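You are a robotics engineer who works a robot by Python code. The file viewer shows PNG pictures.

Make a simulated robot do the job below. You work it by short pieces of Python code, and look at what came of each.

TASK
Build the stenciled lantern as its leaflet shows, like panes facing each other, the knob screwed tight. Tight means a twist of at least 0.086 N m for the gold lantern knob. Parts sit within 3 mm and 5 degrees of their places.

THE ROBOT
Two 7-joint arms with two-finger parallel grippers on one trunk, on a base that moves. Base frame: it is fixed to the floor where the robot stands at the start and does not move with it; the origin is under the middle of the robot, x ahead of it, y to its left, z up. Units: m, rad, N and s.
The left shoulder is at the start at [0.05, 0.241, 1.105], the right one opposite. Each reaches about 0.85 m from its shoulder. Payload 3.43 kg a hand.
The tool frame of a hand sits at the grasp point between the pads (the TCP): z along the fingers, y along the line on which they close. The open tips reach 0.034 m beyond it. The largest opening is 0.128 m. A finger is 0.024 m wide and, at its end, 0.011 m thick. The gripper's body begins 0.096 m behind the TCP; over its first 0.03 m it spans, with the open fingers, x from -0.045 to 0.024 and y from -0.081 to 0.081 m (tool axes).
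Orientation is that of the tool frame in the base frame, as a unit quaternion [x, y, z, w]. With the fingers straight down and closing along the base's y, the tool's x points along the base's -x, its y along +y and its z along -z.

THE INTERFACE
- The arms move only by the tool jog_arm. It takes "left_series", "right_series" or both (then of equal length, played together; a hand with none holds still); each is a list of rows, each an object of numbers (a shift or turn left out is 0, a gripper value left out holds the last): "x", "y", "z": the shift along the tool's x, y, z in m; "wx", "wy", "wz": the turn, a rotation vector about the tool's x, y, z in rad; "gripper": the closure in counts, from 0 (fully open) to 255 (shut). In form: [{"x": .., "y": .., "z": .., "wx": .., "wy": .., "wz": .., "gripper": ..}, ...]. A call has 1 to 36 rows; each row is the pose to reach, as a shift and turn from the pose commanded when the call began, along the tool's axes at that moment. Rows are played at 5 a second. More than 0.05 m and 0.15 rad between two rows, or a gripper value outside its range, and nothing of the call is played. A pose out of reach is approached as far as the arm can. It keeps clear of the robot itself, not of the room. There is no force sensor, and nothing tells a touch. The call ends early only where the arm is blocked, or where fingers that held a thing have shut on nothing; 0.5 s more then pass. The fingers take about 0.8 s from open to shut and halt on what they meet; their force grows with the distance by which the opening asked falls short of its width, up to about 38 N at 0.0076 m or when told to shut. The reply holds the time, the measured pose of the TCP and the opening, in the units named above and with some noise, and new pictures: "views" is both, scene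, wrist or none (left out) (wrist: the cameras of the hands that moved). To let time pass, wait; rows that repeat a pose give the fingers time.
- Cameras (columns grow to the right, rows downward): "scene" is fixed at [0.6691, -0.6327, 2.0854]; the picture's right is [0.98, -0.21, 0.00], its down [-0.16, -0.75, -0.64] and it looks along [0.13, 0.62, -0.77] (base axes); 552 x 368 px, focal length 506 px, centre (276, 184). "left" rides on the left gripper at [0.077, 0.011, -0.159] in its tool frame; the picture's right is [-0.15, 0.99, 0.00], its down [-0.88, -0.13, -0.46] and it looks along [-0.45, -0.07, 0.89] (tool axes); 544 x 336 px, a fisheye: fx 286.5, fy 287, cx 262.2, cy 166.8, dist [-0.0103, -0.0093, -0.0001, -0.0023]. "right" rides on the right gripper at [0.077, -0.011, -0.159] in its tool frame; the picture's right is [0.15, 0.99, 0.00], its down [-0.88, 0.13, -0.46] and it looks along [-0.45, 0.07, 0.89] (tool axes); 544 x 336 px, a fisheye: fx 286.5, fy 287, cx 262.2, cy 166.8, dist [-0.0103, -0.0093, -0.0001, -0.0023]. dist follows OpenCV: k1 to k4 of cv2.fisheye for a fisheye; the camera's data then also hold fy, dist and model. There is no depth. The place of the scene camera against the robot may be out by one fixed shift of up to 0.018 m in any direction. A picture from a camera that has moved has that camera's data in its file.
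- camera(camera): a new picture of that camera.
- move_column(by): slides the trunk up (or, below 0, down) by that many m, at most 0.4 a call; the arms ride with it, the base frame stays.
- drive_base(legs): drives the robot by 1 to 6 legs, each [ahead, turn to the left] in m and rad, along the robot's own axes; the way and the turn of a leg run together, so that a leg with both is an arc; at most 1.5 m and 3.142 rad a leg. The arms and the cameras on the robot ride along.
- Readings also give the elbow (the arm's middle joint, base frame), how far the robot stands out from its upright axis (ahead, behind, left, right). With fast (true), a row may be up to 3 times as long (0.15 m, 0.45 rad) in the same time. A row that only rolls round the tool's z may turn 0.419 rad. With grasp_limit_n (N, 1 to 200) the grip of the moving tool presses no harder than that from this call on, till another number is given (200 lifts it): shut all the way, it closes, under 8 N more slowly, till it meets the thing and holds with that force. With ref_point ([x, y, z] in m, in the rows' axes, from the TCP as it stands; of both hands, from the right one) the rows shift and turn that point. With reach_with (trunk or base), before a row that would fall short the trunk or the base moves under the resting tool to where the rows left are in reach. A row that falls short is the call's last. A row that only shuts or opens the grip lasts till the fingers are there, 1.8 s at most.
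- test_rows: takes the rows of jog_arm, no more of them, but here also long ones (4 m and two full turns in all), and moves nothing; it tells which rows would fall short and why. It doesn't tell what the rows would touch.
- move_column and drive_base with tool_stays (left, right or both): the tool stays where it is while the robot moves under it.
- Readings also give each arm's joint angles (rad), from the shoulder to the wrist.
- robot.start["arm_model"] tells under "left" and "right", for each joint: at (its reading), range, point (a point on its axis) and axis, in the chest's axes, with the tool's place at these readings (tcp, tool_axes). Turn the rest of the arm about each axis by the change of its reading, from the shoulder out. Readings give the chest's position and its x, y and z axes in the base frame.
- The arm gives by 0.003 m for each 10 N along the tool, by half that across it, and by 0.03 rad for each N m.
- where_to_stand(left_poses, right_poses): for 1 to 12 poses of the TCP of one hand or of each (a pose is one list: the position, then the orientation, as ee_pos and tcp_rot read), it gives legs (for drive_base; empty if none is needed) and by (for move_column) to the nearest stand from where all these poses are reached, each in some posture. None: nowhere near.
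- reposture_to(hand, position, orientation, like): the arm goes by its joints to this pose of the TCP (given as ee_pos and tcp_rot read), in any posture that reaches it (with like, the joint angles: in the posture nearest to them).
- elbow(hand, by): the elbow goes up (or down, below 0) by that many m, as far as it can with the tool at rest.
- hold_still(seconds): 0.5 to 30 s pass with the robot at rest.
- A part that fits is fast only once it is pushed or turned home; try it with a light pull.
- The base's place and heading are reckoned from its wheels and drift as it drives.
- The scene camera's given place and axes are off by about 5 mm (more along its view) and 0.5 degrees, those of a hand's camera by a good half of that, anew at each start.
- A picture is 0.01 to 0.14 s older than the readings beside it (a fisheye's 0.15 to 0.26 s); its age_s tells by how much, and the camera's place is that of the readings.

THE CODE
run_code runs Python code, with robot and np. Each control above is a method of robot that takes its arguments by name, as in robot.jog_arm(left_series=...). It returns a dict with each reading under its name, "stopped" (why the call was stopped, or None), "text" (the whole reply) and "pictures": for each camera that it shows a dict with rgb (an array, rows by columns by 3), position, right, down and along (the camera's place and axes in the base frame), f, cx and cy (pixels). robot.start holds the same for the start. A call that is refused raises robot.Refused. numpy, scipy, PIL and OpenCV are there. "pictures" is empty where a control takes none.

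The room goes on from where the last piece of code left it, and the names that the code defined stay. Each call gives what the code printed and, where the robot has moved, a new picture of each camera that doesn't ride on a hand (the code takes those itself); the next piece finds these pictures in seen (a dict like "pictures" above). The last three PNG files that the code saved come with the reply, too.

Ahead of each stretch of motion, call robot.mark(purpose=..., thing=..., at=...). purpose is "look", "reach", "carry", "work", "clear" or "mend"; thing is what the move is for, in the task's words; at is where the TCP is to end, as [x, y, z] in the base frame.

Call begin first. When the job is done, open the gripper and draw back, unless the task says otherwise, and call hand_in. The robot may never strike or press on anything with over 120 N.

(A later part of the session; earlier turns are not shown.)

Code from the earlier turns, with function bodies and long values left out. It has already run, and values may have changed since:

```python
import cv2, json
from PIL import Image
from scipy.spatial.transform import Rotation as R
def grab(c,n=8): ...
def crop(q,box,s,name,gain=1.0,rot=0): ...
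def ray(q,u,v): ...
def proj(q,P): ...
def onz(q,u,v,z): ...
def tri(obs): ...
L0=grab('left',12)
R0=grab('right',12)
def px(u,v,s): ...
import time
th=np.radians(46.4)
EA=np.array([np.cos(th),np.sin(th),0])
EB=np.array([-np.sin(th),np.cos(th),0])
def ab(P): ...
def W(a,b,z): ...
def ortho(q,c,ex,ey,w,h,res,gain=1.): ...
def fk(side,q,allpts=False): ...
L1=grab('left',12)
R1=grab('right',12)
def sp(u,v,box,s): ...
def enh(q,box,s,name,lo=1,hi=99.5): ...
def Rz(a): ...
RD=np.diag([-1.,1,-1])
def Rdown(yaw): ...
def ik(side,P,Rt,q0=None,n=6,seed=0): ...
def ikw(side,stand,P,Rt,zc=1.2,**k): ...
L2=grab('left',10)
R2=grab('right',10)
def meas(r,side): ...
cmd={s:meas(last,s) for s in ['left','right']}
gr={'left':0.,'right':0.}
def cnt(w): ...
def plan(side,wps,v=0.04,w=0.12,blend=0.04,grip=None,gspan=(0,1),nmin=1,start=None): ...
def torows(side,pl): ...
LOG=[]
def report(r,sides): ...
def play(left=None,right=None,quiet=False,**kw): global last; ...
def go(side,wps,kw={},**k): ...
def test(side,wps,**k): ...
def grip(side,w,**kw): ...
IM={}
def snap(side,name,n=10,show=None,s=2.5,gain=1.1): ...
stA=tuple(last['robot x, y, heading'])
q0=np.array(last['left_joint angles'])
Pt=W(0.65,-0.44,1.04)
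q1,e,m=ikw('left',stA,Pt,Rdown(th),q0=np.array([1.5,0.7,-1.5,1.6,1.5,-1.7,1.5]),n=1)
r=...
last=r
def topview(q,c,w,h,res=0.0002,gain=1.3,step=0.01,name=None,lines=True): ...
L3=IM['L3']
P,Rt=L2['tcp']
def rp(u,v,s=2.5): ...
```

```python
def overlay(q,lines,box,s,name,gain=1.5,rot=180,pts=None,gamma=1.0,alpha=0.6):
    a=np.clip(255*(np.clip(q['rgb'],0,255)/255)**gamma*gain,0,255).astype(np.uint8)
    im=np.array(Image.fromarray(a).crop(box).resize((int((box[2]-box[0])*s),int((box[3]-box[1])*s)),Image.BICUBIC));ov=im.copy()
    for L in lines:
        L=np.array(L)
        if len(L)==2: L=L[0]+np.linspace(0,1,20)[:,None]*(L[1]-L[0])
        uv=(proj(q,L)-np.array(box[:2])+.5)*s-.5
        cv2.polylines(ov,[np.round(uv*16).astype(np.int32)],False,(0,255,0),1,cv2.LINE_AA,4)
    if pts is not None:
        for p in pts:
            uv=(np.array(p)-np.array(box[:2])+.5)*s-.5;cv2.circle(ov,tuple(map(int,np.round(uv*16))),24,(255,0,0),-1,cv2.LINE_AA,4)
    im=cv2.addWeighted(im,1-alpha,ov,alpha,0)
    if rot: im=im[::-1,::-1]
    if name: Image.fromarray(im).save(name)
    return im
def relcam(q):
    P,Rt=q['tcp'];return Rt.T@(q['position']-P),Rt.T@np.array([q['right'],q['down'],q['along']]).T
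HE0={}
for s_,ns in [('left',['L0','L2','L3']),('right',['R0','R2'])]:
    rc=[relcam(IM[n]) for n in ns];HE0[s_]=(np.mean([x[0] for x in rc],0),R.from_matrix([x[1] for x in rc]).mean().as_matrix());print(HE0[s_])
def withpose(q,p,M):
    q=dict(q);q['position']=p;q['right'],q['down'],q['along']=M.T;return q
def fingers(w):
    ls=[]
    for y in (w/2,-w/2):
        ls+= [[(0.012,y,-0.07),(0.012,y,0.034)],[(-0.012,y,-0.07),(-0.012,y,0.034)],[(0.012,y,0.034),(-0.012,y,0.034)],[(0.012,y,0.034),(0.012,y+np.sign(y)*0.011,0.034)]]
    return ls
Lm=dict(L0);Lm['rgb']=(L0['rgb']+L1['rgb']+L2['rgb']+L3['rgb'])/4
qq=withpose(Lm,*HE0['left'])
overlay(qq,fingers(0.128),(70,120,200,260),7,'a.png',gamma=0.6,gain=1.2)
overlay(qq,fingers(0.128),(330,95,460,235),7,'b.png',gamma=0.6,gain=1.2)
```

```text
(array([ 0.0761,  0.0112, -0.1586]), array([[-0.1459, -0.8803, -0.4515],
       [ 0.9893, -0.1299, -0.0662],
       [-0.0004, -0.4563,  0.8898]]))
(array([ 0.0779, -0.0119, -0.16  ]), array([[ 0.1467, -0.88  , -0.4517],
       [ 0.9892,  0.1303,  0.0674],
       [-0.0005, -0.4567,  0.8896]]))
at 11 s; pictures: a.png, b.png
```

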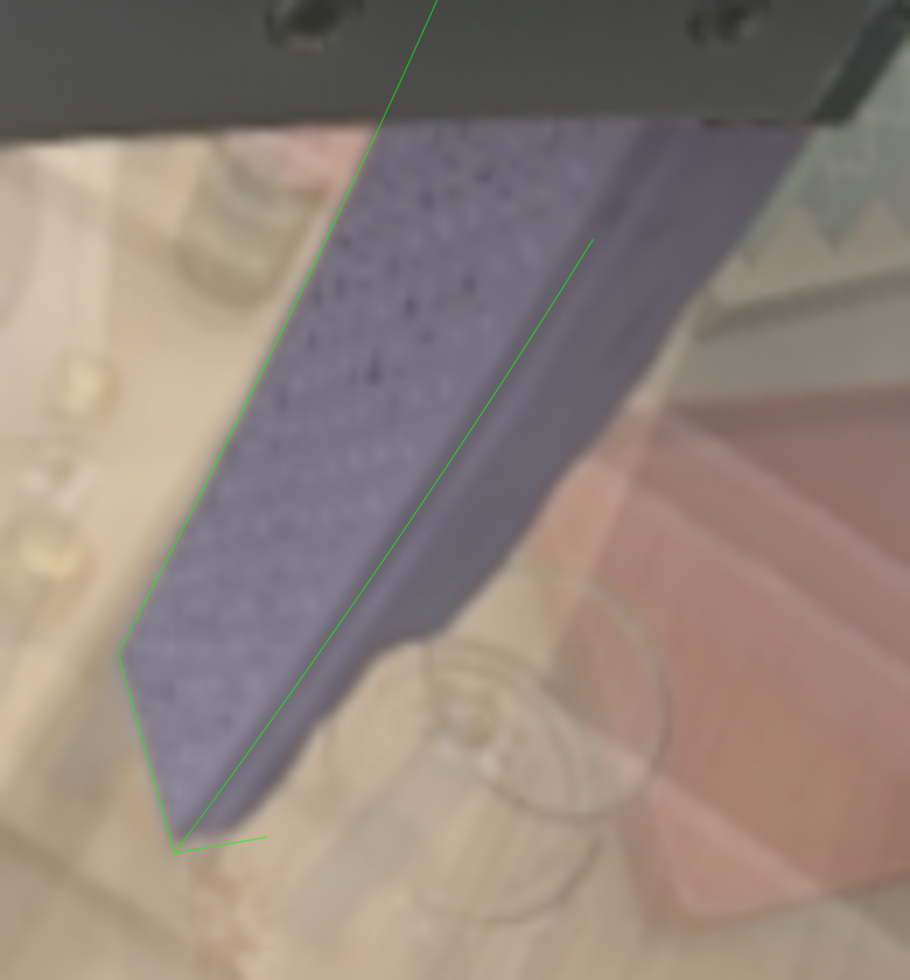

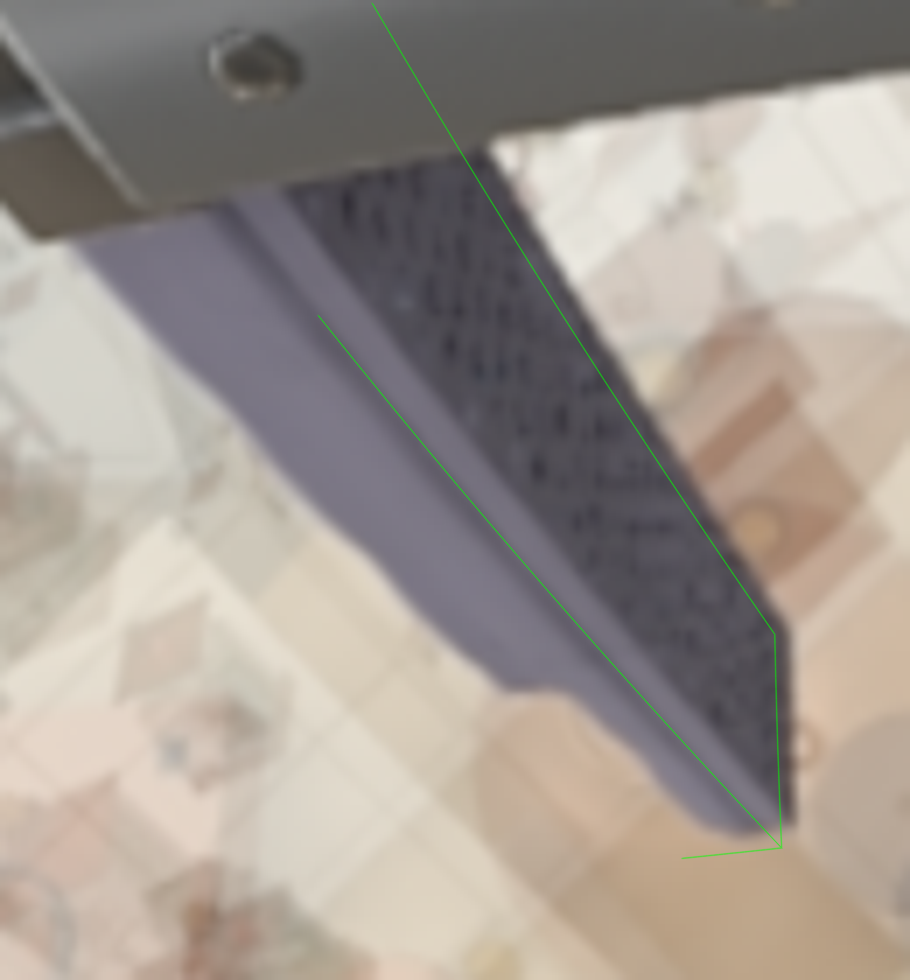

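```python
from scipy.ndimage import map_coordinates
L1['tcp']=(np.array([0.4198,0.4562,1.1617]),R.from_quat([-0.001,1,0,0]).as_matrix());R1['tcp']=(np.array([0.3718,-0.024,1.1299]),R.from_quat([0,1,0,0]).as_matrix())
for n in IM: IM[n]['w']=0.128
for n in ['L0','L1','R0','R1']: IM[n]['stand']='S0'
RT=Rz(th)
def rv(v): return cv2.Rodrigues(np.array(v,float))[0]
PAR={};PRI={}
def par(name,val,sig):
    PAR[name]=np.atleast_1d(np.array(val,float));PRI[name]=(PAR[name].copy(),np.ones_like(PAR[name])*sig)
for s_ in ['left','right']: par('he_'+s_,np.zeros(6),np.r_[[0.003]*3,[0.005]*3])
par('S0',[0,0,0],np.array([0.02,0.02,0.03]))
def toolpose(n,p):
    q=IM[n]
    if 'T0' not in q:
        P,Rt=q['tcp'];t,M=HE0[q['side']];Mc=np.array([q['right'],q['down'],q['along']]).T
        R2_=R.from_matrix(Mc@M.T);P2=q['position']-R2_.as_matrix()@t
        Rm=R.from_matrix([Rt,R2_.as_matrix()]).mean([.8,.2]).as_matrix()
        q['T0']=(RT.T@(0.8*P+0.2*P2),RT.T@Rm)
    P,Rt=q['T0'];d=p['d_'+n]
    P=P+d[:3];Rt=rv(d[3:])@Rt
    if q.get('stand'):
        s=p[q['stand']];c=np.array([0.7,-0.1,0]);P=Rz(s[2])@(P-c)+c+[s[0],s[1],0];Rt=Rz(s[2])@Rt
    return P,Rt
def camq(n,p=None):
    p=PAR if p is None else p
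    q=IM[n];P,Rt=toolpose(n,p);t,M=HE0[q['side']];h=p['he_'+q['side']]
    return withpose(q,P+Rt@(t+h[:3]),Rt@rv(h[3:])@M)   # in table axes
def camw(n):
    q=camq(n);return withpose(q,RT@q['position'],RT@np.array([q['right'],q['down'],q['along']]).T)
def reg(n):
    if 'd_'+n not in PAR: par('d_'+n,np.zeros(6),np.r_[[0.0004]*3,[0.001]*3])
for n in IM: reg(n)
SQ=np.array([[-1,-1],[1,-1],[1,1],[-1,1.]])
def rect(c,Rm,hx,hy,z): 
    V=c+np.c_[SQ*[hx,hy],np.ones(4)*z]@Rm.T;return np.stack([V,np.roll(V,-1,0)],1)
def verts(c,Rm,hx,hy,z0,z1):
    return np.stack([c+np.c_[SQ*[hx,hy],np.ones(4)*z]@Rm.T for z in (z0,z1)],1)
def Rzf(a): c,s=np.cos(a),np.sin(a);return np.array([[c,-s,0],[s,c,0],[0,0,1.]])
Rz=Rzf
par('zt',0.758,0.01);par('plate',[0.695,-0.09,0.78,0],np.array([.02,.02,.01,.05]));par('plate_d',[0.066,0.05,0.005],0.003)
par('rack',[0.70,-0.452,0.778,-0.015],np.array([.02,.02,.01,.05]));par('rack_d',[0.088,0.028,0.0415],0.005)
par('post_d',[0.008,0.12],np.array([.002,.01]));par('fing',[0.0115,0.034,0.0],np.array([.001,.0007,.0005]))
for i in range(4): par('rp%d'%i,np.zeros(5),np.array([.0004,.0004,.01,.01,.02]))
def m_plate(p,n,key='plate'):
    a=p[key];d=p['plate_d'];c=a[:3];Rm=Rz(a[3]);h=p['zt'][0]-a[2]
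    E=[rect(c,Rm,d[0],d[0],0),rect(c,Rm,d[0],d[0],h),verts(c,Rm,d[0],d[0],0,h)]
    for s in SQ: E.append(rect(c+Rm@np.r_[s*d[1],0],Rm,d[2],d[2],0))
    return np.concatenate(E),[(c+[0,0,h/2],Rm,np.array([d[0],d[0],-h/2]))]
def m_rack(p,n):
    a=p['rack'];d=p['rack_d'];c=a[:3];Rm=Rz(a[3]);h=p['zt'][0]-a[2]
    return np.concatenate([rect(c,Rm,d[0],d[1],0)]),[(c+[0,0,h/2],Rm,np.array([d[0],d[1],-h/2]))]
def postmodel(p,c,Rm):
    w,L=p['post_d']
    return np.concatenate([rect(c,Rm,w,w,0),rect(c,Rm,w,w,L),verts(c,Rm,w,w,0,L)]),[(c+Rm[:,2]*L/2,Rm,np.array([w,w,L/2]))]
def rackpost(p,i):
    a=p['rack'];x=p['rp%d'%i];Rm=Rz(a[3])
    return a[:3]+Rm@np.array([(i-1.5)*p['rack_d'][2]+x[0],x[1],0]),rv(x[2:])@Rm
def m_rp(i): return lambda p,n: postmodel(p,*rackpost(p,i))
def m_fing(p,n):
    P,Rt=toolpose(n,p);hx,zt_,dw=p['fing'];w=IM[n]['w']+dw;E=[];B=[]
    for s in (1,-1):
        y=s*w/2
        E+=[[(-hx,y,-0.03),(-hx,y,zt_)],[(hx,y,zt_),(-hx,y,zt_)],[(hx,y,zt_),(hx,y+s*0.005,zt_)],[(hx,y,-0.06),(hx,y,zt_)]]
        B+=[(P+Rt@np.array([0,y+s*0.004,-0.03]),Rt,np.array([hx,0.004,0.064])),(P+Rt@np.array([0,y+s*0.012,-0.045]),Rt,np.array([hx+.001,0.009,0.055]))]
    B.append((P+Rt@np.array([-0.01,0,-0.13]),Rt,np.array([0.036,0.085,0.038])))
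    return P+np.array(E)@Rt.T,B
MOD={'plate':m_plate,'rack':m_rack,'fing':m_fing}
for i in range(4): MOD['rp%d'%i]=m_rp(i)
def occl(o,X,boxes,eps=0.0003):
    hid=np.zeros(len(X),bool)
    for c,Rm,h in boxes:
        h=h-eps;o_=Rm.T@(o-c);D=(X-o)@Rm;D=np.where(np.abs(D)<1e-9,1e-9,D)
        t1=(-h-o_)/D;t2=(h-o_)/D
        tn=np.minimum(t1,t2).max(1);tf=np.maximum(t1,t2).min(1)
        hid|=(tn<tf)&(tn<1)&(tf>0)
    return hid
USE={};OBS={}
def measure(n,rad=3,thr=3.0,sep=2.2):
    q=camq(n);boxes=[];Es={}
    for m in USE[n]:
        E,B=MOD[m](PAR,n);Es[m]=E;boxes+=B
    cand=[]
    for m,E in Es.items():
        for k,(A,B) in enumerate(E):
            uv=proj(q,[A,B]);L=np.linalg.norm(uv[0]-uv[1])
            if L<3.5: continue
            mg=min(0.45,2/L);ts=np.linspace(mg,1-mg,max(1,min(24,int((L-4)/2.5)+1)))
            X=A+ts[:,None]*(B-A);u=proj(q,X);tg=proj(q,X+1e-3*(B-A))-u;tg/=np.linalg.norm(tg,axis=1)[:,None]
            ok=~occl(q['position'],X,boxes)&(u[:,0]>5)&(u[:,0]<538)&(u[:,1]>5)&(u[:,1]<330)&(np.hypot(u[:,0]-262,u[:,1]-167)<295)
            for j in np.where(ok)[0]: cand.append((m,k,ts[j],u[j],tg[j]))
    U=np.array([c[3] for c in cand]);TG=np.array([c[4] for c in cand]);ids=np.array([hash((c[0],c[1])) for c in cand])
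    out={};ss=np.arange(-rad-1,rad+1.01,0.25)
    for i,(m,k,t,u,tg) in enumerate(cand):
        sel=USE[n][m]
        if sel is not None and k not in sel: continue
        nr=np.array([-tg[1],tg[0]]);D=U-u
        near=(ids!=ids[i])&(np.abs(D@tg)<3)&(np.abs(TG@tg)>0.9)
        dn=np.abs(D@nr)[near].min() if near.any() else 99
        if dn<sep: continue
        pr=np.mean([np.stack([map_coordinates(q['rgb'][...,c],(u+e*tg+ss[:,None]*nr).T[::-1],order=1) for c in range(3)],1) for e in (-.8,0,.8)],0)
        g=np.linalg.norm(pr[6:]-pr[:-6],axis=1)/1.5;s2=ss[3:-3]
        pk=[j for j in range(1,len(g)-1) if g[j]>=g[j-1] and g[j]>=g[j+1] and g[j]>thr and abs(s2[j])<min(rad,dn*0.5)]
        if not pk: continue
        j=max(pk,key=lambda j:g[j]*np.exp(-0.5*(s2[j]/rad)**2))
        lo,hi=max(0,j-3),min(len(g),j+4);wv=np.maximum(g[lo:hi]-0.7*g[j],0);s0=(wv*s2[lo:hi]).sum()/wv.sum()
        out.setdefault(m,[]).append((k,t,*(u+s0*nr),*nr,min(1,g[j]/15)))
    OBS[n]={m:np.array(v) for m,v in out.items()}
def resid(n,p):
    q=camq(n,p);rs=[]
    for m,o in OBS[n].items():
        E=MOD[m](p,n)[0][o[:,0].astype(int)];X=E[:,0]+o[:,1:2]*(E[:,1]-E[:,0])
        rs.append(((proj(q,X)-o[:,2:4])*o[:,4:6]).sum(1)*o[:,6]/0.35)
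    for fn,uv,sg in PTS.get(n,[]): rs.append((proj(q,fn(p,n))[0]-uv)/sg)
    return np.concatenate(rs) if rs else np.zeros(0)
PTS={};SD={}
def solve(ns,free,iters=4,verbose=False):
    free=list(free)+['d_'+n for n in ns];idx=[(k,i) for k in free for i in range(len(PAR[k]))]
    for it in range(iters):
        H=np.diag([1/PRI[k][1][i]**2 for k,i in idx]);g=np.array([(PAR[k][i]-PRI[k][0][i])/PRI[k][1][i]**2 for k,i in idx])
        for n in ns:
            r0=resid(n,PAR);J=np.zeros((len(r0),len(idx)))
            for c,(k,i) in enumerate(idx):
                if k.startswith('d_') and k!='d_'+n: continue
                PAR[k][i]+=1e-6;J[:,c]=(resid(n,PAR)-r0)/1e-6;PAR[k][i]-=1e-6
            w=1/(1+r0**2);H+=J.T@(J*w[:,None]);g+=J.T@(w*r0)
        dx=-np.linalg.solve(H,g)
        for (k,i),d in zip(idx,dx): PAR[k][i]+=d
    sd=np.sqrt(np.diag(np.linalg.inv(H)))
    for k in free: SD[k]=np.array([s for (kk,i),s in zip(idx,sd) if kk==k])
def fit(ns,free,rads=(4,2.5,1.5),show=None):
    for rad in rads:
        for n in ns: measure(n,rad)
        solve(ns,free)
    for k in (free if show is None else show): print(k,np.round(PAR[k]*1e3,2),'+-',np.round(SD[k]*1e3,2))
    for n in ns:
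        r0=resid(n,PAR);print(n,len(r0),'med px',round(float(np.median(np.abs(r0)))*0.35,3),np.round(PAR['d_'+n]*1e3,1))
def showfit(n,box,s,name,gain=1.2,gamma=0.8,dots=True):
    q=camq(n);ls=[];boxes=sum([MOD[m](PAR,n)[1] for m in USE[n]],[])
    for m in USE[n]:
        for A,B in MOD[m](PAR,n)[0]:
            X=A+np.linspace(0,1,31)[:,None]*(B-A);h=occl(q['position'],X,boxes)
            for j in range(0,30,2):
                if not h[j:j+3].any(): ls.append(X[j:j+3])
    return overlay(q,ls,box,s,name,gain=gain,gamma=gamma,alpha=0.45,pts=np.concatenate([o[:,2:4] for o in OBS[n].values()]) if dots and OBS.get(n) else None)
for n in ['L0','L1','R0','R1','R2']: USE[n]={'plate':None,'fing':None}
for n in ['L2','L3']: USE[n]={'plate':None,'fing':None,'rack':None,'rp0':None,'rp1':None,'rp2':None,'rp3':None}
PAR['rack'][:2]=[0.706,-0.454]
t0=time.time()
fit(list(USE),['he_left','he_right','S0','zt','plate','plate_d','rack','rack_d','post_d','fing','rp0','rp1','rp2','rp3'],rads=(6,4,2.5,1.5,1.5));print(time.time()-t0)
showfit('L3',(215,50,305,215),7,'a.png');showfit('L3',(400,45,510,150),9,'b.png');showfit('L2',(110,0,340,215),5,'c.png')
```

```text
he_left [ 2.3   1.24 -3.05  1.99 -0.8  -2.22] +- [0.31 0.18 0.91 0.57 0.77 0.84]
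he_right [-1.76  0.51  1.03 -0.64 -0.61 -1.63] +- [0.3  0.16 0.91 0.56 0.75 0.77]
S0 [ 3.13 -6.21 -2.1 ] +- [0.58 0.7  2.26]
zt [760.59] +- [1.08]
plate [699.23 -97.43 781.7  -19.53] +- [0.5  0.59 1.06 1.89]
plate_d [66.18 49.95  4.7 ] +- [0.1  0.13 0.11]
rack [ 703.05 -452.8   779.03  -15.19] +- [0.51 0.41 1.3  1.84]
rack_d [85.13 28.07 41.18] +- [0.24 0.1  0.26]
post_d [  8.05 128.5 ] +- [0.06 0.64]
fing [11.66 34.15  0.04] +- [0.05 0.66 0.46]
rp0 [-0.22  0.05 -1.39 -3.17 -3.4 ] +- [ 0.34  0.25  2.62  2.96 13.74]
rp1 [ 0.04  0.21 -0.74 -2.79 -4.39] +- [ 0.29  0.27  2.93  3.01 15.15]
rp2 [-0.04  0.2  -2.84 -2.19 -1.89] +- [ 0.29  0.33  3.46  3.15 16.41]
rp3 [-0.19  0.03 -2.53 -0.47 -5.9 ] +- [ 0.35  0.32  3.44  3.72 16.38]
L0 222 med px 0.07 [-0.3  0.2  0.   0.2  0.4 -0.2]
L1 174 med px 0.103 [ 0.2 -0.2  0.3 -0.8 -0.6 -0. ]
R0 194 med px 0.083 [ 0.   0.1  0.2  0.3 -0.7  0.2]
R1 189 med px 0.101 [ 0.1 -0.1  0.1 -0.1 -0.7 -0.2]
R2 218 med px 0.103 [ 0.4 -0.1  0.1 -0.4 -1.  -0.8]
L2 233 med px 0.088 [ 0.6 -0.2  0.2 -0.7 -1.5  0.4]
L3 370 med px 0.116 [-1.   0.2 -0.9 -1.7  2.5  1.1]
4.246276140213013
at 11 s; pictures: a.png, b.png, c.png
```

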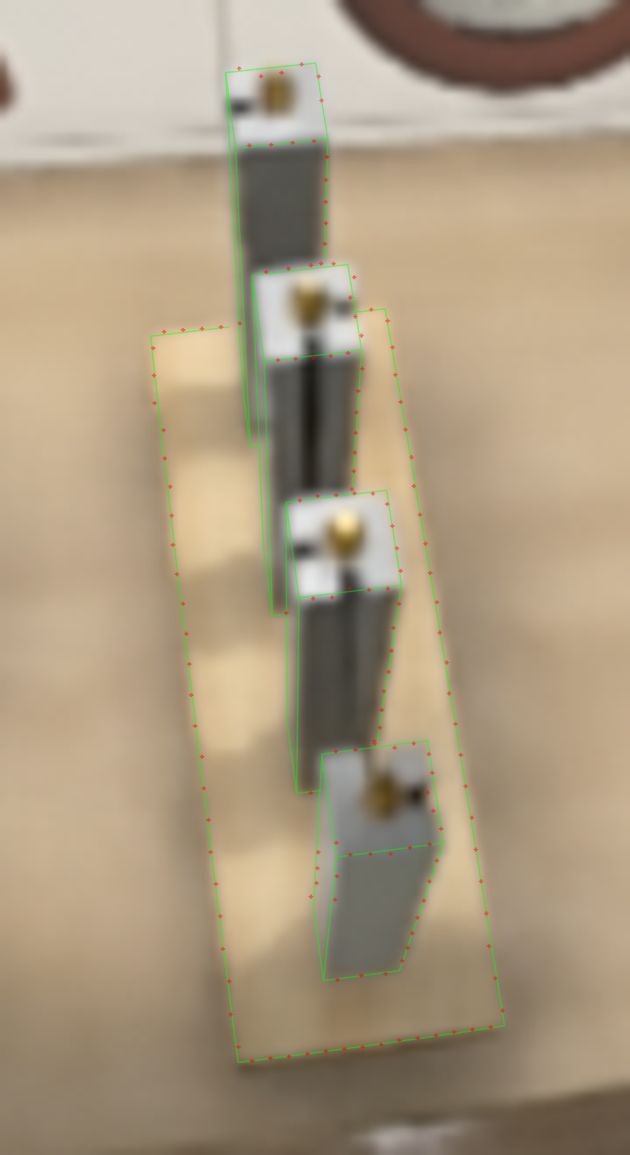

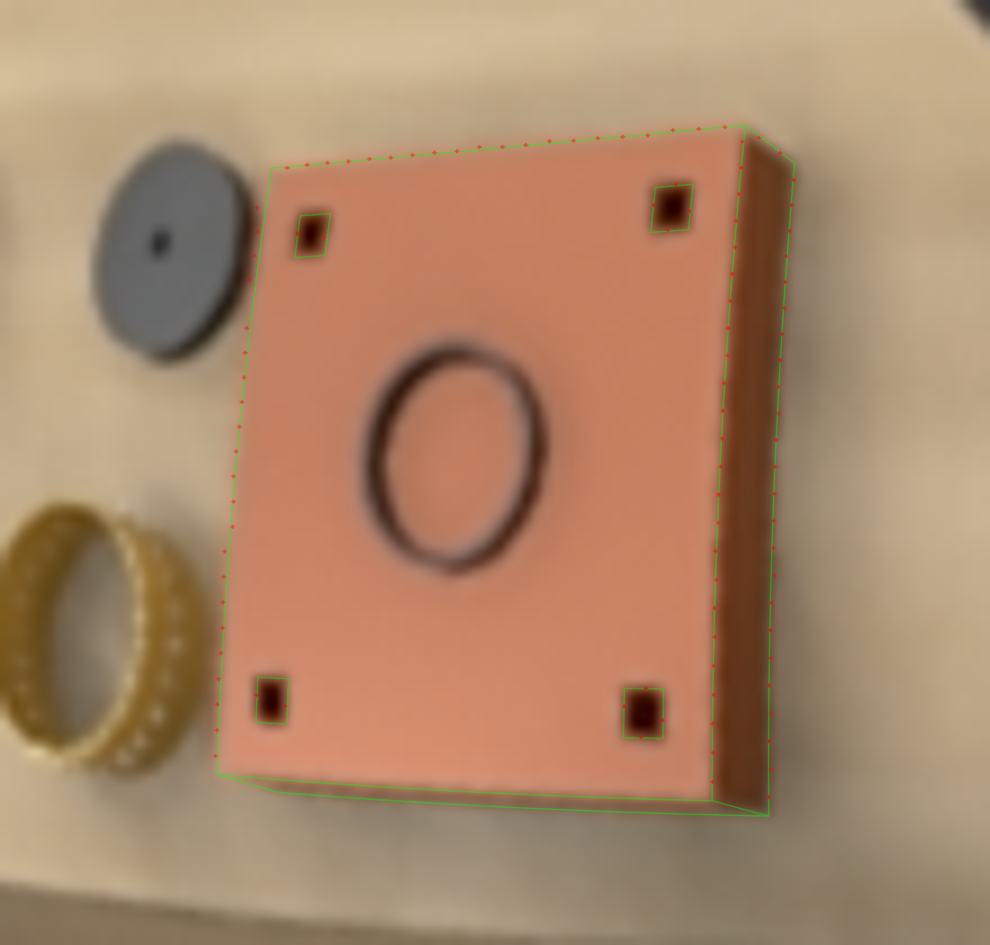

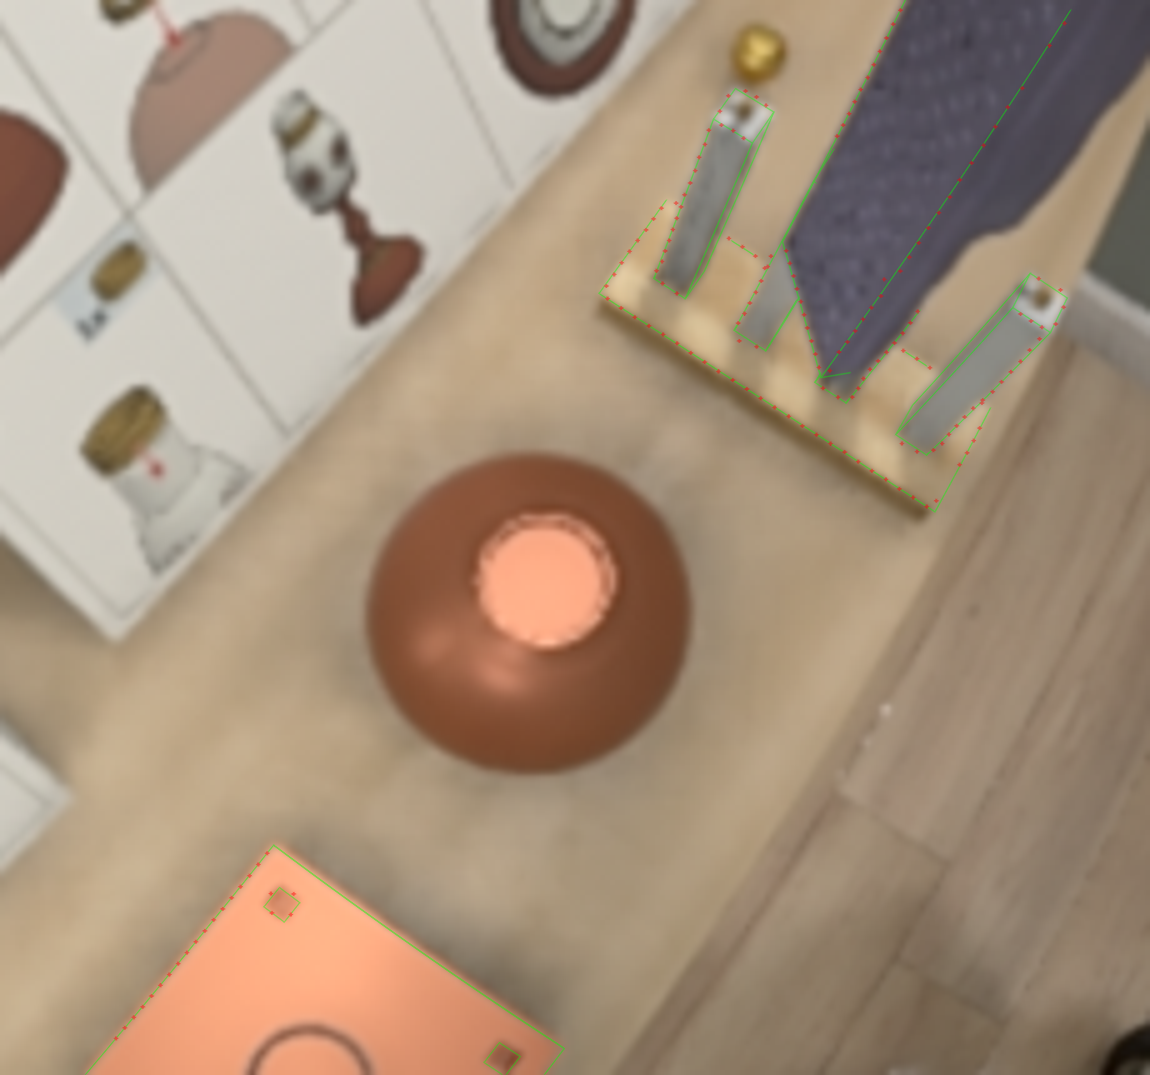

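```python
def mark(purpose,thing,abz): robot.mark(purpose=purpose,thing=thing,at=[float(x) for x in W(*abz)])
def RY(y=0.): return Rdown(th+y)
c,Rm=rackpost(PAR,0);print(c)
g=(c[0],c[1],0.88)
mark('reach','lantern post',g)
go('left',[(W(c[0],c[1],0.97),RY(-0.015)),(W(*g),None)],v=0.025,grip=0.04,gspan=(0,0.5))
def look(side,n,use,show=None):
    q=snap(side,n,show=show);q['w']=last[side+'_grip_width'];q['stand']=STAND;reg(n);USE[n]={m:None for m in use} if not isinstance(use,dict) else use
    return q
STAND=None
look('left','L4',['fing','rack','rp0','rp1','rp2','rp3','plate'],'a.png')
G=['he_left','he_right','S0','zt','plate','plate_d','rack','rack_d','post_d','fing','rp0','rp1','rp2','rp3']
fit(list(USE),G)
showfit('L4',(190,40,350,260),5,'b.png')
P,Rt=toolpose('L4',PAR);c,Rm=rackpost(PAR,0);print('post bottom in tool',Rt.T@(c-P),'top',Rt.T@(c+Rm[:,2]*0.1285-P),R.from_matrix(Rt@RD@Rm.T).as_rotvec())
```

```text
[ 0.6411 -0.4518  0.779 ]
left t 13.5 stopped None abz [ 0.6407 -0.4516  0.8787] err mm [-0.4  0.2 -1.3] rot err mrad [-3.7  1.6 -1.9] grip 0.0402 
   q [1.593, 0.705, -1.876, 1.587, 1.585, -1.276, 1.667] elbow [ 0.653  -0.1634  1.2022] chest z 1.2005
he_left [ 2.71  1.45 -4.3   1.87 -0.1  -1.22] +- [0.13 0.13 0.69 0.47 0.71 0.66]
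he_right [-1.35  0.7  -0.21  0.55  0.28 -0.95] +- [0.13 0.15 0.69 0.53 0.74 0.73]
S0 [ 2.35 -5.23 -2.92] +- [0.52 0.66 1.92]
zt [758.96] +- [0.89]
plate [698.94 -96.36 780.47 -20.9 ] +- [0.4  0.5  0.87 1.42]
plate_d [66.34 50.14  4.72] +- [0.09 0.11 0.09]
rack [ 702.22 -452.75  778.01  -16.32] +- [0.39 0.3  1.06 1.45]
rack_d [85.44 28.19 41.39] +- [0.2  0.09 0.24]
post_d [  8.03 128.97] +- [0.05 0.56]
fing [11.73 34.27  0.92] +- [0.02 0.66 0.11]
rp0 [ -0.2    0.07  -1.71  -1.23 -10.45] +- [0.34 0.17 1.75 2.29 9.38]
rp1 [ 0.04  0.2  -0.95 -1.   -3.51] +- [ 0.29  0.26  2.68  2.91 14.5 ]
rp2 [-0.03  0.15 -3.05 -1.66 -2.7 ] +- [ 0.29  0.33  3.41  3.08 16.55]
rp3 [-0.18  0.04 -2.25 -0.57 -5.97] +- [ 0.34  0.32  3.32  3.58 16.38]
L0 223 med px 0.07 [-0.1  0.3 -0.2  0.7  0.1  0. ]
L1 176 med px 0.109 [ 0.3 -0.1  0.3 -0.6 -1.   0.2]
R0 195 med px 0.105 [-0.2 -0.  -0.1 -0.   0.   0.1]
R1 189 med px 0.113 [-0.  -0.2  0.1 -0.4 -0.3 -0.3]
R2 219 med px 0.106 [ 0.1 -0.1 -0.  -0.8 -0.3 -0.4]
L2 234 med px 0.086 [ 0.6 -0.   0.1 -0.3 -1.4  0.3]
L3 372 med px 0.107 [-1.3  0.4 -1.7 -2.7  3.1  0.7]
L4 300 med px 0.106 [ 0.7 -0.3  1.6  2.3 -0.6 -0.1]
post bottom in tool [0.0015 0.0004 0.1026] top [ 0.0019  0.0004 -0.0259] [0.0002 0.0027 0.0093]
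at 13 s; pictures: scene, a.png, b.png
```

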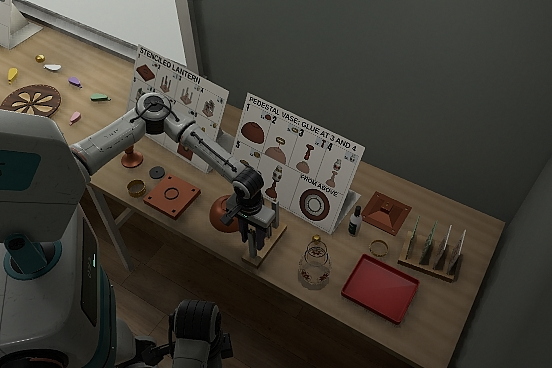

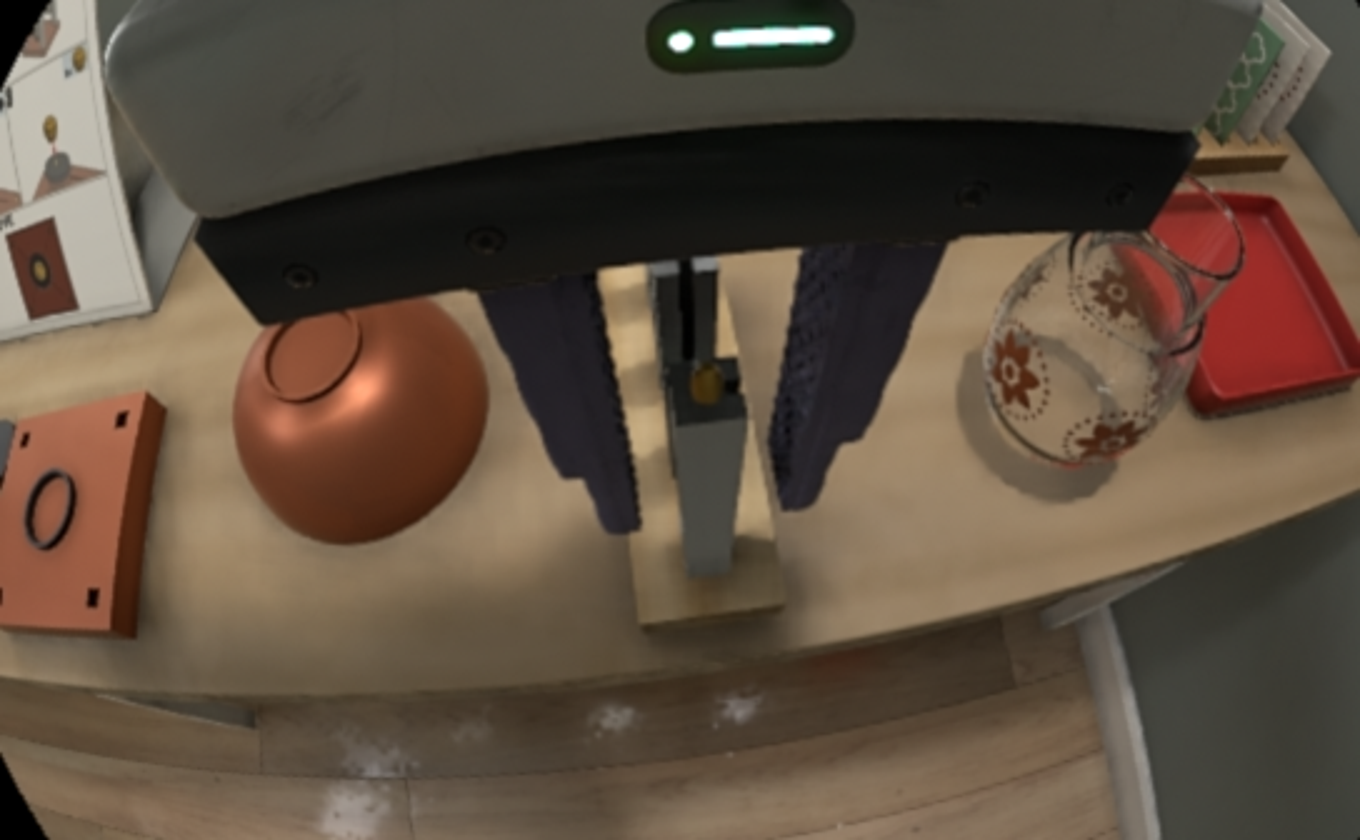

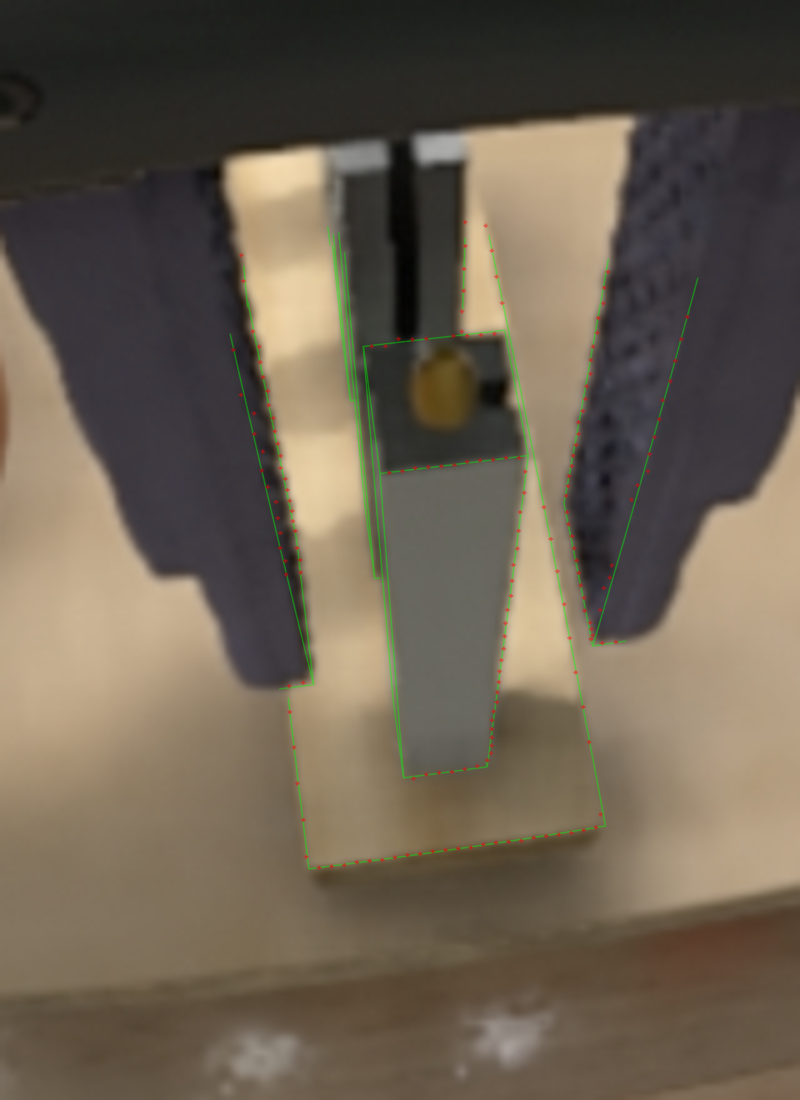

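```python
q=look('left','L4b',['fing','rack','rp0','rp1','rp2','rp3','plate'])
print(q['position'],IM['L4']['position'],q['along'],IM['L4']['along'],q['age_s'],np.abs(q['rgb']-IM['L4']['rgb']).max())
fit(['L4','L4b'],[])
for n in ['L4','L4b']:
    P,Rt=toolpose(n,PAR);print(P,R.from_matrix(Rt@RD).as_rotvec())
Image.fromarray(np.clip(128+8*(q['rgb']-IM['L4']['rgb']),0,255).astype(np.uint8)).resize((1088,672)).save('a.png')
for n in ['L3','L4']:
    r_=IM[n]['r'];P,Rt=fk('left',r_['left_joint angles']);A=np.array(r_['chest axes']).T
    print(n,'fk',ab(A@P+r_['chest position']),R.from_matrix(RT.T@A@Rt@RD).as_rotvec(),'tcp',ab(IM[n]['tcp'][0]),R.from_matrix(RT.T@IM[n]['tcp'][1]@RD).as_rotvec())
```

```text
[0.7082 0.1084 1.039 ] [0.7082 0.1084 1.039 ] [ 0.3652  0.269  -0.8912] [ 0.3652  0.269  -0.8912] 0.256 5.099999999999994
L4 300 med px 0.106 [ 0.7 -0.3  1.6  2.3 -0.6 -0.1]
L4b 302 med px 0.106 [ 0.7 -0.3  1.6  2.3 -0.5 -0.1]
[ 0.6416 -0.4519  0.8806] [-0.0015  0.0015 -0.0175]
[ 0.6416 -0.4519  0.8806] [-0.0015  0.0015 -0.0174]
L3 fk [ 0.6506 -0.4395  1.0393] [ 0.0009  0.0048 -0.0027] tcp [ 0.6504 -0.4404  1.0407] [ 0.0008  0.0018 -0.0043]
L4 fk [ 0.6415 -0.4512  0.8782] [-0.0036  0.0017 -0.0188] tcp [ 0.6407 -0.4516  0.8787] [-0.0037  0.0016 -0.0169]
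at 13 s; pictures: a.png
```

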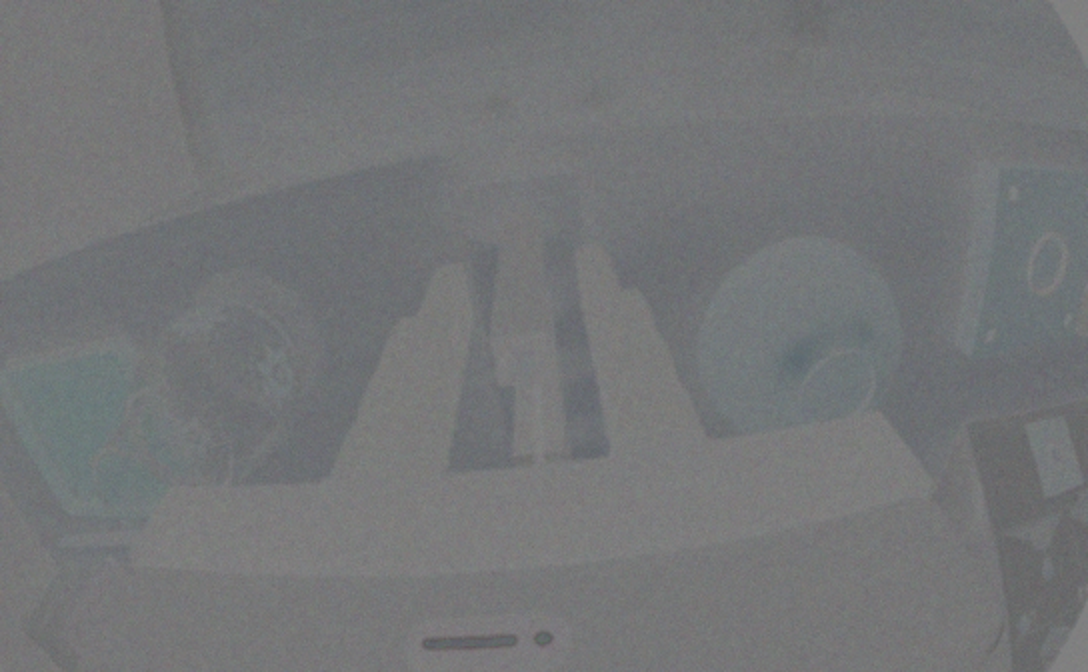

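```python
del USE['L4b']
grip('left',0.0)
def heldpose(p,n,key):
    P,Rt=toolpose(n,p);x=p[key];return P+Rt@x[:3],Rt@rv(x[3:])@RD
def m_hp(key): return lambda p,n: postmodel(p,*heldpose(p,n,key))
par('hp0',[0.0015,0,0.101,0,0,0],np.array([.003,.001,.003,.01,.03,.01]));MOD['hp0']=m_hp('hp0')
look('left','L5',['fing','rack','hp0','rp1','plate'],'a.png');USE['L5']['fing']=[]
PRI['d_L4']=(np.zeros(6),np.r_[[0.002]*3,[0.004]*3]);PRI['d_L3']=PRI['d_L4']
fit(list(USE),G+['hp0'])
showfit('L5',(190,40,350,260),5,'b.png')
print(heldpose(PAR,'L5','hp0'),rackpost(PAR,0)[0])
```

```text
left t 14.2 stopped None abz [ 0.6405 -0.4515  0.8786] err mm [-0.5  0.3 -1.4] rot err mrad [-1.   2.6 -1.9] grip 0.0153 
   q [1.593, 0.705, -1.876, 1.587, 1.585, -1.278, 1.667] elbow [ 0.6561 -0.1641  1.199 ] chest z 1.2005
he_left [ 2.79  1.67 -4.24  2.51 -0.92 -0.2 ] +- [0.13 0.14 0.67 0.48 0.72 0.67]
he_right [-1.34  0.65 -0.25  0.26  0.13 -1.03] +- [0.13 0.15 0.68 0.53 0.74 0.74]
S0 [ 2.04 -5.97 -3.32] +- [0.54 0.66 1.86]
zt [760.1] +- [0.87]
plate [698.08 -97.09 781.74 -22.17] +- [0.42 0.52 0.85 1.35]
plate_d [66.11 49.98  4.7 ] +- [0.09 0.1  0.08]
rack [ 700.93 -452.26  779.59  -17.36] +- [0.42 0.36 1.04 1.43]
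rack_d [85.09 28.09 41.29] +- [0.2  0.09 0.24]
post_d [  7.99 128.45] +- [0.05 0.57]
fing [11.73 34.21  0.9 ] +- [0.02 0.65 0.11]
rp0 [-0.14  0.07 -2.35  0.73 -7.76] +- [0.34 0.17 1.99 2.49 9.3 ]
rp1 [ 0.06  0.19 -1.74  0.27 -1.46] +- [ 0.29  0.26  2.69  3.13 14.63]
rp2 [-0.05  0.16 -4.01  0.24 -1.37] +- [ 0.28  0.33  3.53  3.33 16.67]
rp3 [-0.11  0.08 -2.76 -0.68 -7.18] +- [ 0.34  0.32  3.4   3.73 16.5 ]
hp0 [  1.48  -0.51 102.16   1.21   7.65   0.63] +- [1.17 0.26 1.4  2.38 7.52 8.04]
L0 223 med px 0.071 [-0.2  0.2 -0.3  0.7  0.4 -0.1]
L1 176 med px 0.1 [ 0.2 -0.1  0.2 -0.3 -0.6  0.1]
R0 195 med px 0.106 [-0.1  0.   0.1  0.2 -0.4  0.1]
R1 189 med px 0.109 [ 0.1 -0.1  0.1 -0.2 -0.6 -0.4]
R2 218 med px 0.114 [ 0.1 -0.1 -0.  -0.7 -0.2 -0.3]
L2 229 med px 0.083 [-0.1 -0.  -0.1 -0.2 -0.1  0.1]
L3 372 med px 0.107 [-1.7  1.2 -1.7 -3.   5.8  0.3]
L4 300 med px 0.099 [-0.1  0.3  2.4  1.9  1.  -0.1]
L5 197 med px 0.088 [ 0.   0.   0.  -0.2 -0.1 -0. ]
(array([ 0.6391, -0.4521,  0.7768]), array([[ 0.9998,  0.018 ,  0.0104],
       [-0.018 ,  0.9998,  0.0028],
       [-0.0104, -0.003 ,  0.9999]])) [ 0.6389 -0.4511  0.7796]
at 14 s; pictures: scene, a.png, b.png
```

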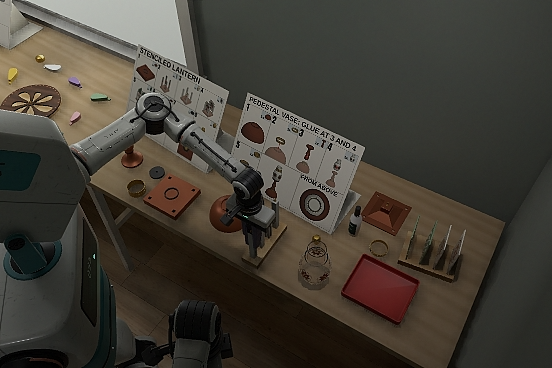

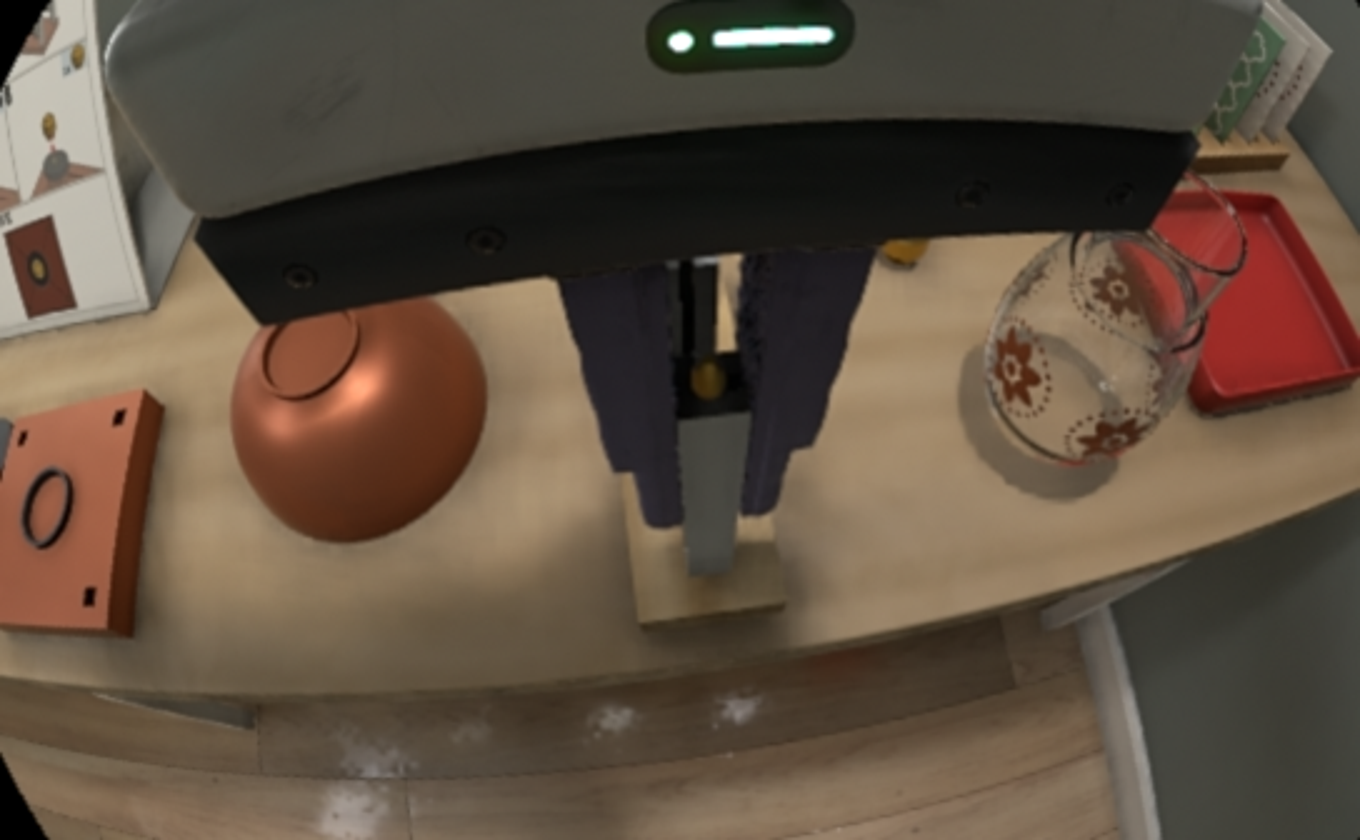

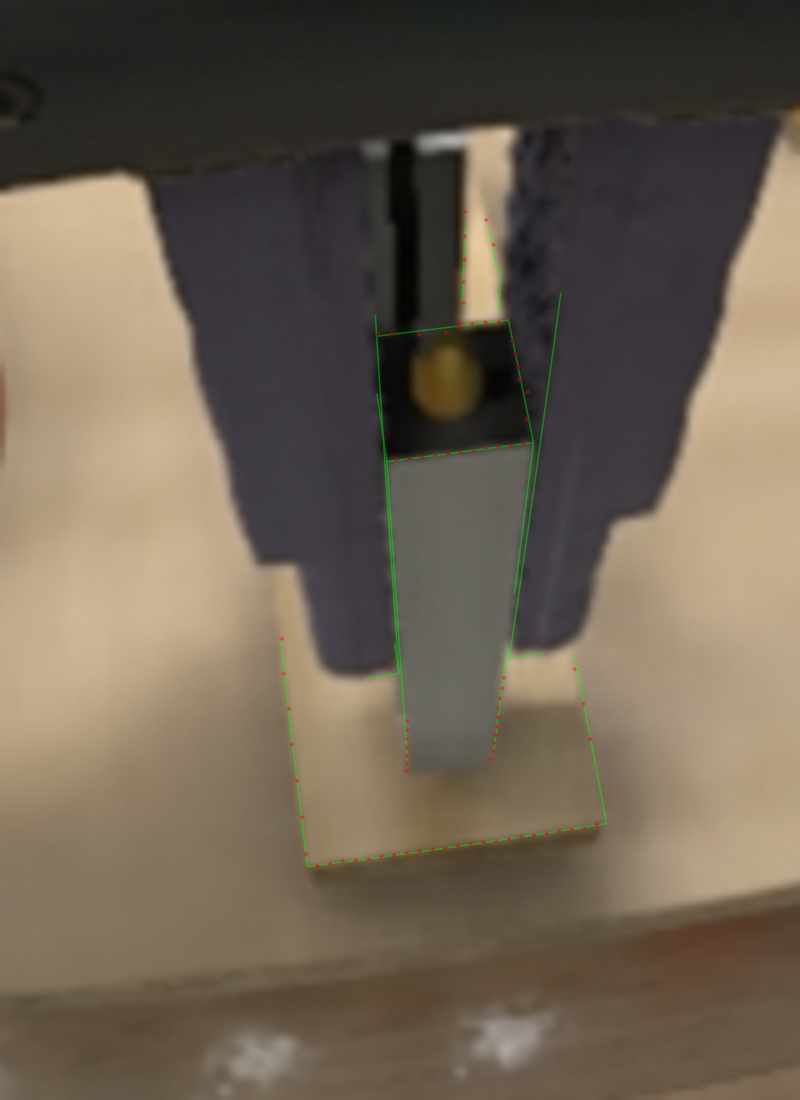

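```python
EXTRA={}
_res0=resid
def resid(n,p):
    r=_res0(n,p)
    return np.r_[r,EXTRA[n](p,n)] if n in EXTRA else r
PAR['hp0'][2]=0.0985
def onrack(key): return lambda p,n:[(heldpose(p,n,key)[0][2]-p['rack'][2]-0.0001)/0.0002]
EXTRA['L5']=onrack('hp0')
fit(['L5'],['hp0'])
print(heldpose(PAR,'L5','hp0'),rackpost(PAR,0)[0])
def socket(sa,sb,key='plate'):
    a=PAR[key];return a[:3]+Rz(a[3])@np.array([sa,sb,0])*PAR['plate_d'][1]
def toolfor(c,Rm,key):
    x=PAR[key];Rt=Rm@RD@rv(x[3:]).T;return c-Rt@x[:3],Rt
def TW(P,Rt): return (RT@P,RT@Rt)
P,Rt=toolfor(socket(-1,1)+[0,0,0.025],Rz(PAR['plate'][3]),'hp0');print(P,R.from_matrix(Rt@RD).as_rotvec())
p0=ab(cmd['left'][0])
mark('carry','lantern post',P-[0,0,0.025])
pl=plan('left',[(W(p0[0],p0[1],0.905),None)],v=0.012)
pl+=plan('left',[(W(p0[0],p0[1],0.955),None),TW(np.r_[P[:2],0.955],Rt),TW(P,Rt)],start=pl[-1][:2],v=0.035,blend=0.03)
print(robot.test_rows(left_series=torows('left',pl))['text'])
play(left=pl)
def settle(sides=('left',),t=0.5):
    global last
    last=robot.hold_still(seconds=t);report(last,sides)
settle()
look('left','L6',{'fing':[],'hp0':None,'plate':None,'rack':None,'rp1':None,'rp2':None,'rp3':None},'a.png')
fit(list(USE),G+['hp0'])
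showfit('L6',(150,30,330,200),7,'b.png')
print(heldpose(PAR,'L6','hp0'),socket(-1,1))
```

```text
hp0 [ 1.77 -0.38 99.41  3.36 -1.24  2.44] +- [0.34 0.25 0.31 2.39 2.58 8.06]
L5 197 med px 0.088 [ 0.   0.   0.1 -0.4 -0.1 -0.1]
(array([ 0.6388, -0.452 ,  0.7796]), array([[ 0.9998,  0.0198,  0.0016],
       [-0.0198,  0.9998,  0.0054],
       [-0.0015, -0.0054,  1.    ]])) [ 0.6389 -0.4511  0.7796]
[ 0.6511 -0.046   0.9062] [ 0.0034  0.0012 -0.0197]
every row is in reach
left t 18.6 stopped None abz [ 0.6523 -0.044   0.9062] err mm [1.2 2.  0. ] rot err mrad [-1.8  2.5  2.1] grip 0.0153 
   q [1.833, 2.119, -1.936, 2.18, 1.381, -1.539, 0.88] elbow [0.4498 0.1769 1.1533] chest z 1.2002
left t 19.1 stopped None abz [ 0.6521 -0.0442  0.9067] err mm [1.  1.8 0.5] rot err mrad [-1.8  2.5  2.1] grip 0.0153 
   q [1.833, 2.119, -1.934, 2.182, 1.382, -1.539, 0.881] elbow [0.4498 0.1769 1.1533] chest z 1.2002
he_left [ 2.79  1.64 -4.08  2.43 -0.92 -0.34] +- [0.13 0.13 0.67 0.47 0.68 0.64]
he_right [-1.35  0.63 -0.1   0.2   0.1  -1.1 ] +- [0.13 0.15 0.67 0.52 0.73 0.72]
S0 [ 1.96 -6.11 -3.46] +- [0.46 0.5  1.66]
zt [760.14] +- [0.78]
plate [697.96 -97.19 781.73 -22.22] +- [0.32 0.31 0.77 1.03]
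plate_d [66.1  50.01  4.76] +- [0.07 0.08 0.07]
rack [ 700.88 -452.26  779.6   -16.73] +- [0.37 0.34 0.85 1.31]
rack_d [85.08 28.08 41.44] +- [0.16 0.07 0.21]
post_d [  7.93 127.75] +- [0.03 0.48]
fing [11.73 34.34  0.88] +- [0.02 0.65 0.11]
rp0 [-0.02  0.07 -1.27  2.85 -5.33] +- [0.32 0.16 1.93 2.41 9.09]
rp1 [-0.01  0.21 -0.66  2.55  6.05] +- [ 0.22  0.25  2.58  2.56 12.67]
rp2 [ 0.01  0.3  -2.2   1.56 28.31] +- [ 0.21  0.29  3.27  2.77 12.38]
rp3 [-0.03  0.08 -2.46  0.73 24.63] +- [ 0.32  0.29  3.23  2.46 10.74]
hp0 [ 2.42 -0.14 99.46  0.87  5.78  1.73] +- [0.25 0.16 0.85 1.65 2.17 6.63]
L0 223 med px 0.073 [-0.2  0.2 -0.3  0.6  0.5 -0.1]
L1 176 med px 0.099 [ 0.2 -0.1  0.2 -0.4 -0.6  0.1]
R0 195 med px 0.103 [-0.1  0.   0.1  0.2 -0.5  0.1]
R1 189 med px 0.109 [ 0.1 -0.1  0.1 -0.2 -0.6 -0.4]
R2 218 med px 0.112 [ 0.1 -0.1 -0.1 -0.7 -0.1 -0.3]
L2 228 med px 0.079 [-0.1 -0.  -0.1 -0.4  0.1  0.3]
L3 372 med px 0.109 [-1.8  1.1 -1.7 -3.   5.6  0.4]
L4 301 med px 0.103 [-0.1  0.2  2.3  2.3  0.5  0. ]
L5 198 med px 0.087 [-0.  -0.   0.2 -0.3 -0.1  0. ]
L6 309 med px 0.094 [ 0.1  0.1 -0.2  0.6 -0.  -0.1]
(array([ 0.6496, -0.044 ,  0.8071]), array([[ 0.9998,  0.0194,  0.0092],
       [-0.0194,  0.9998, -0.0013],
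       [-0.0093,  0.0012,  1.    ]])) [ 0.6491 -0.0461  0.7817]
at 19 s; pictures: scene, a.png, b.png
```

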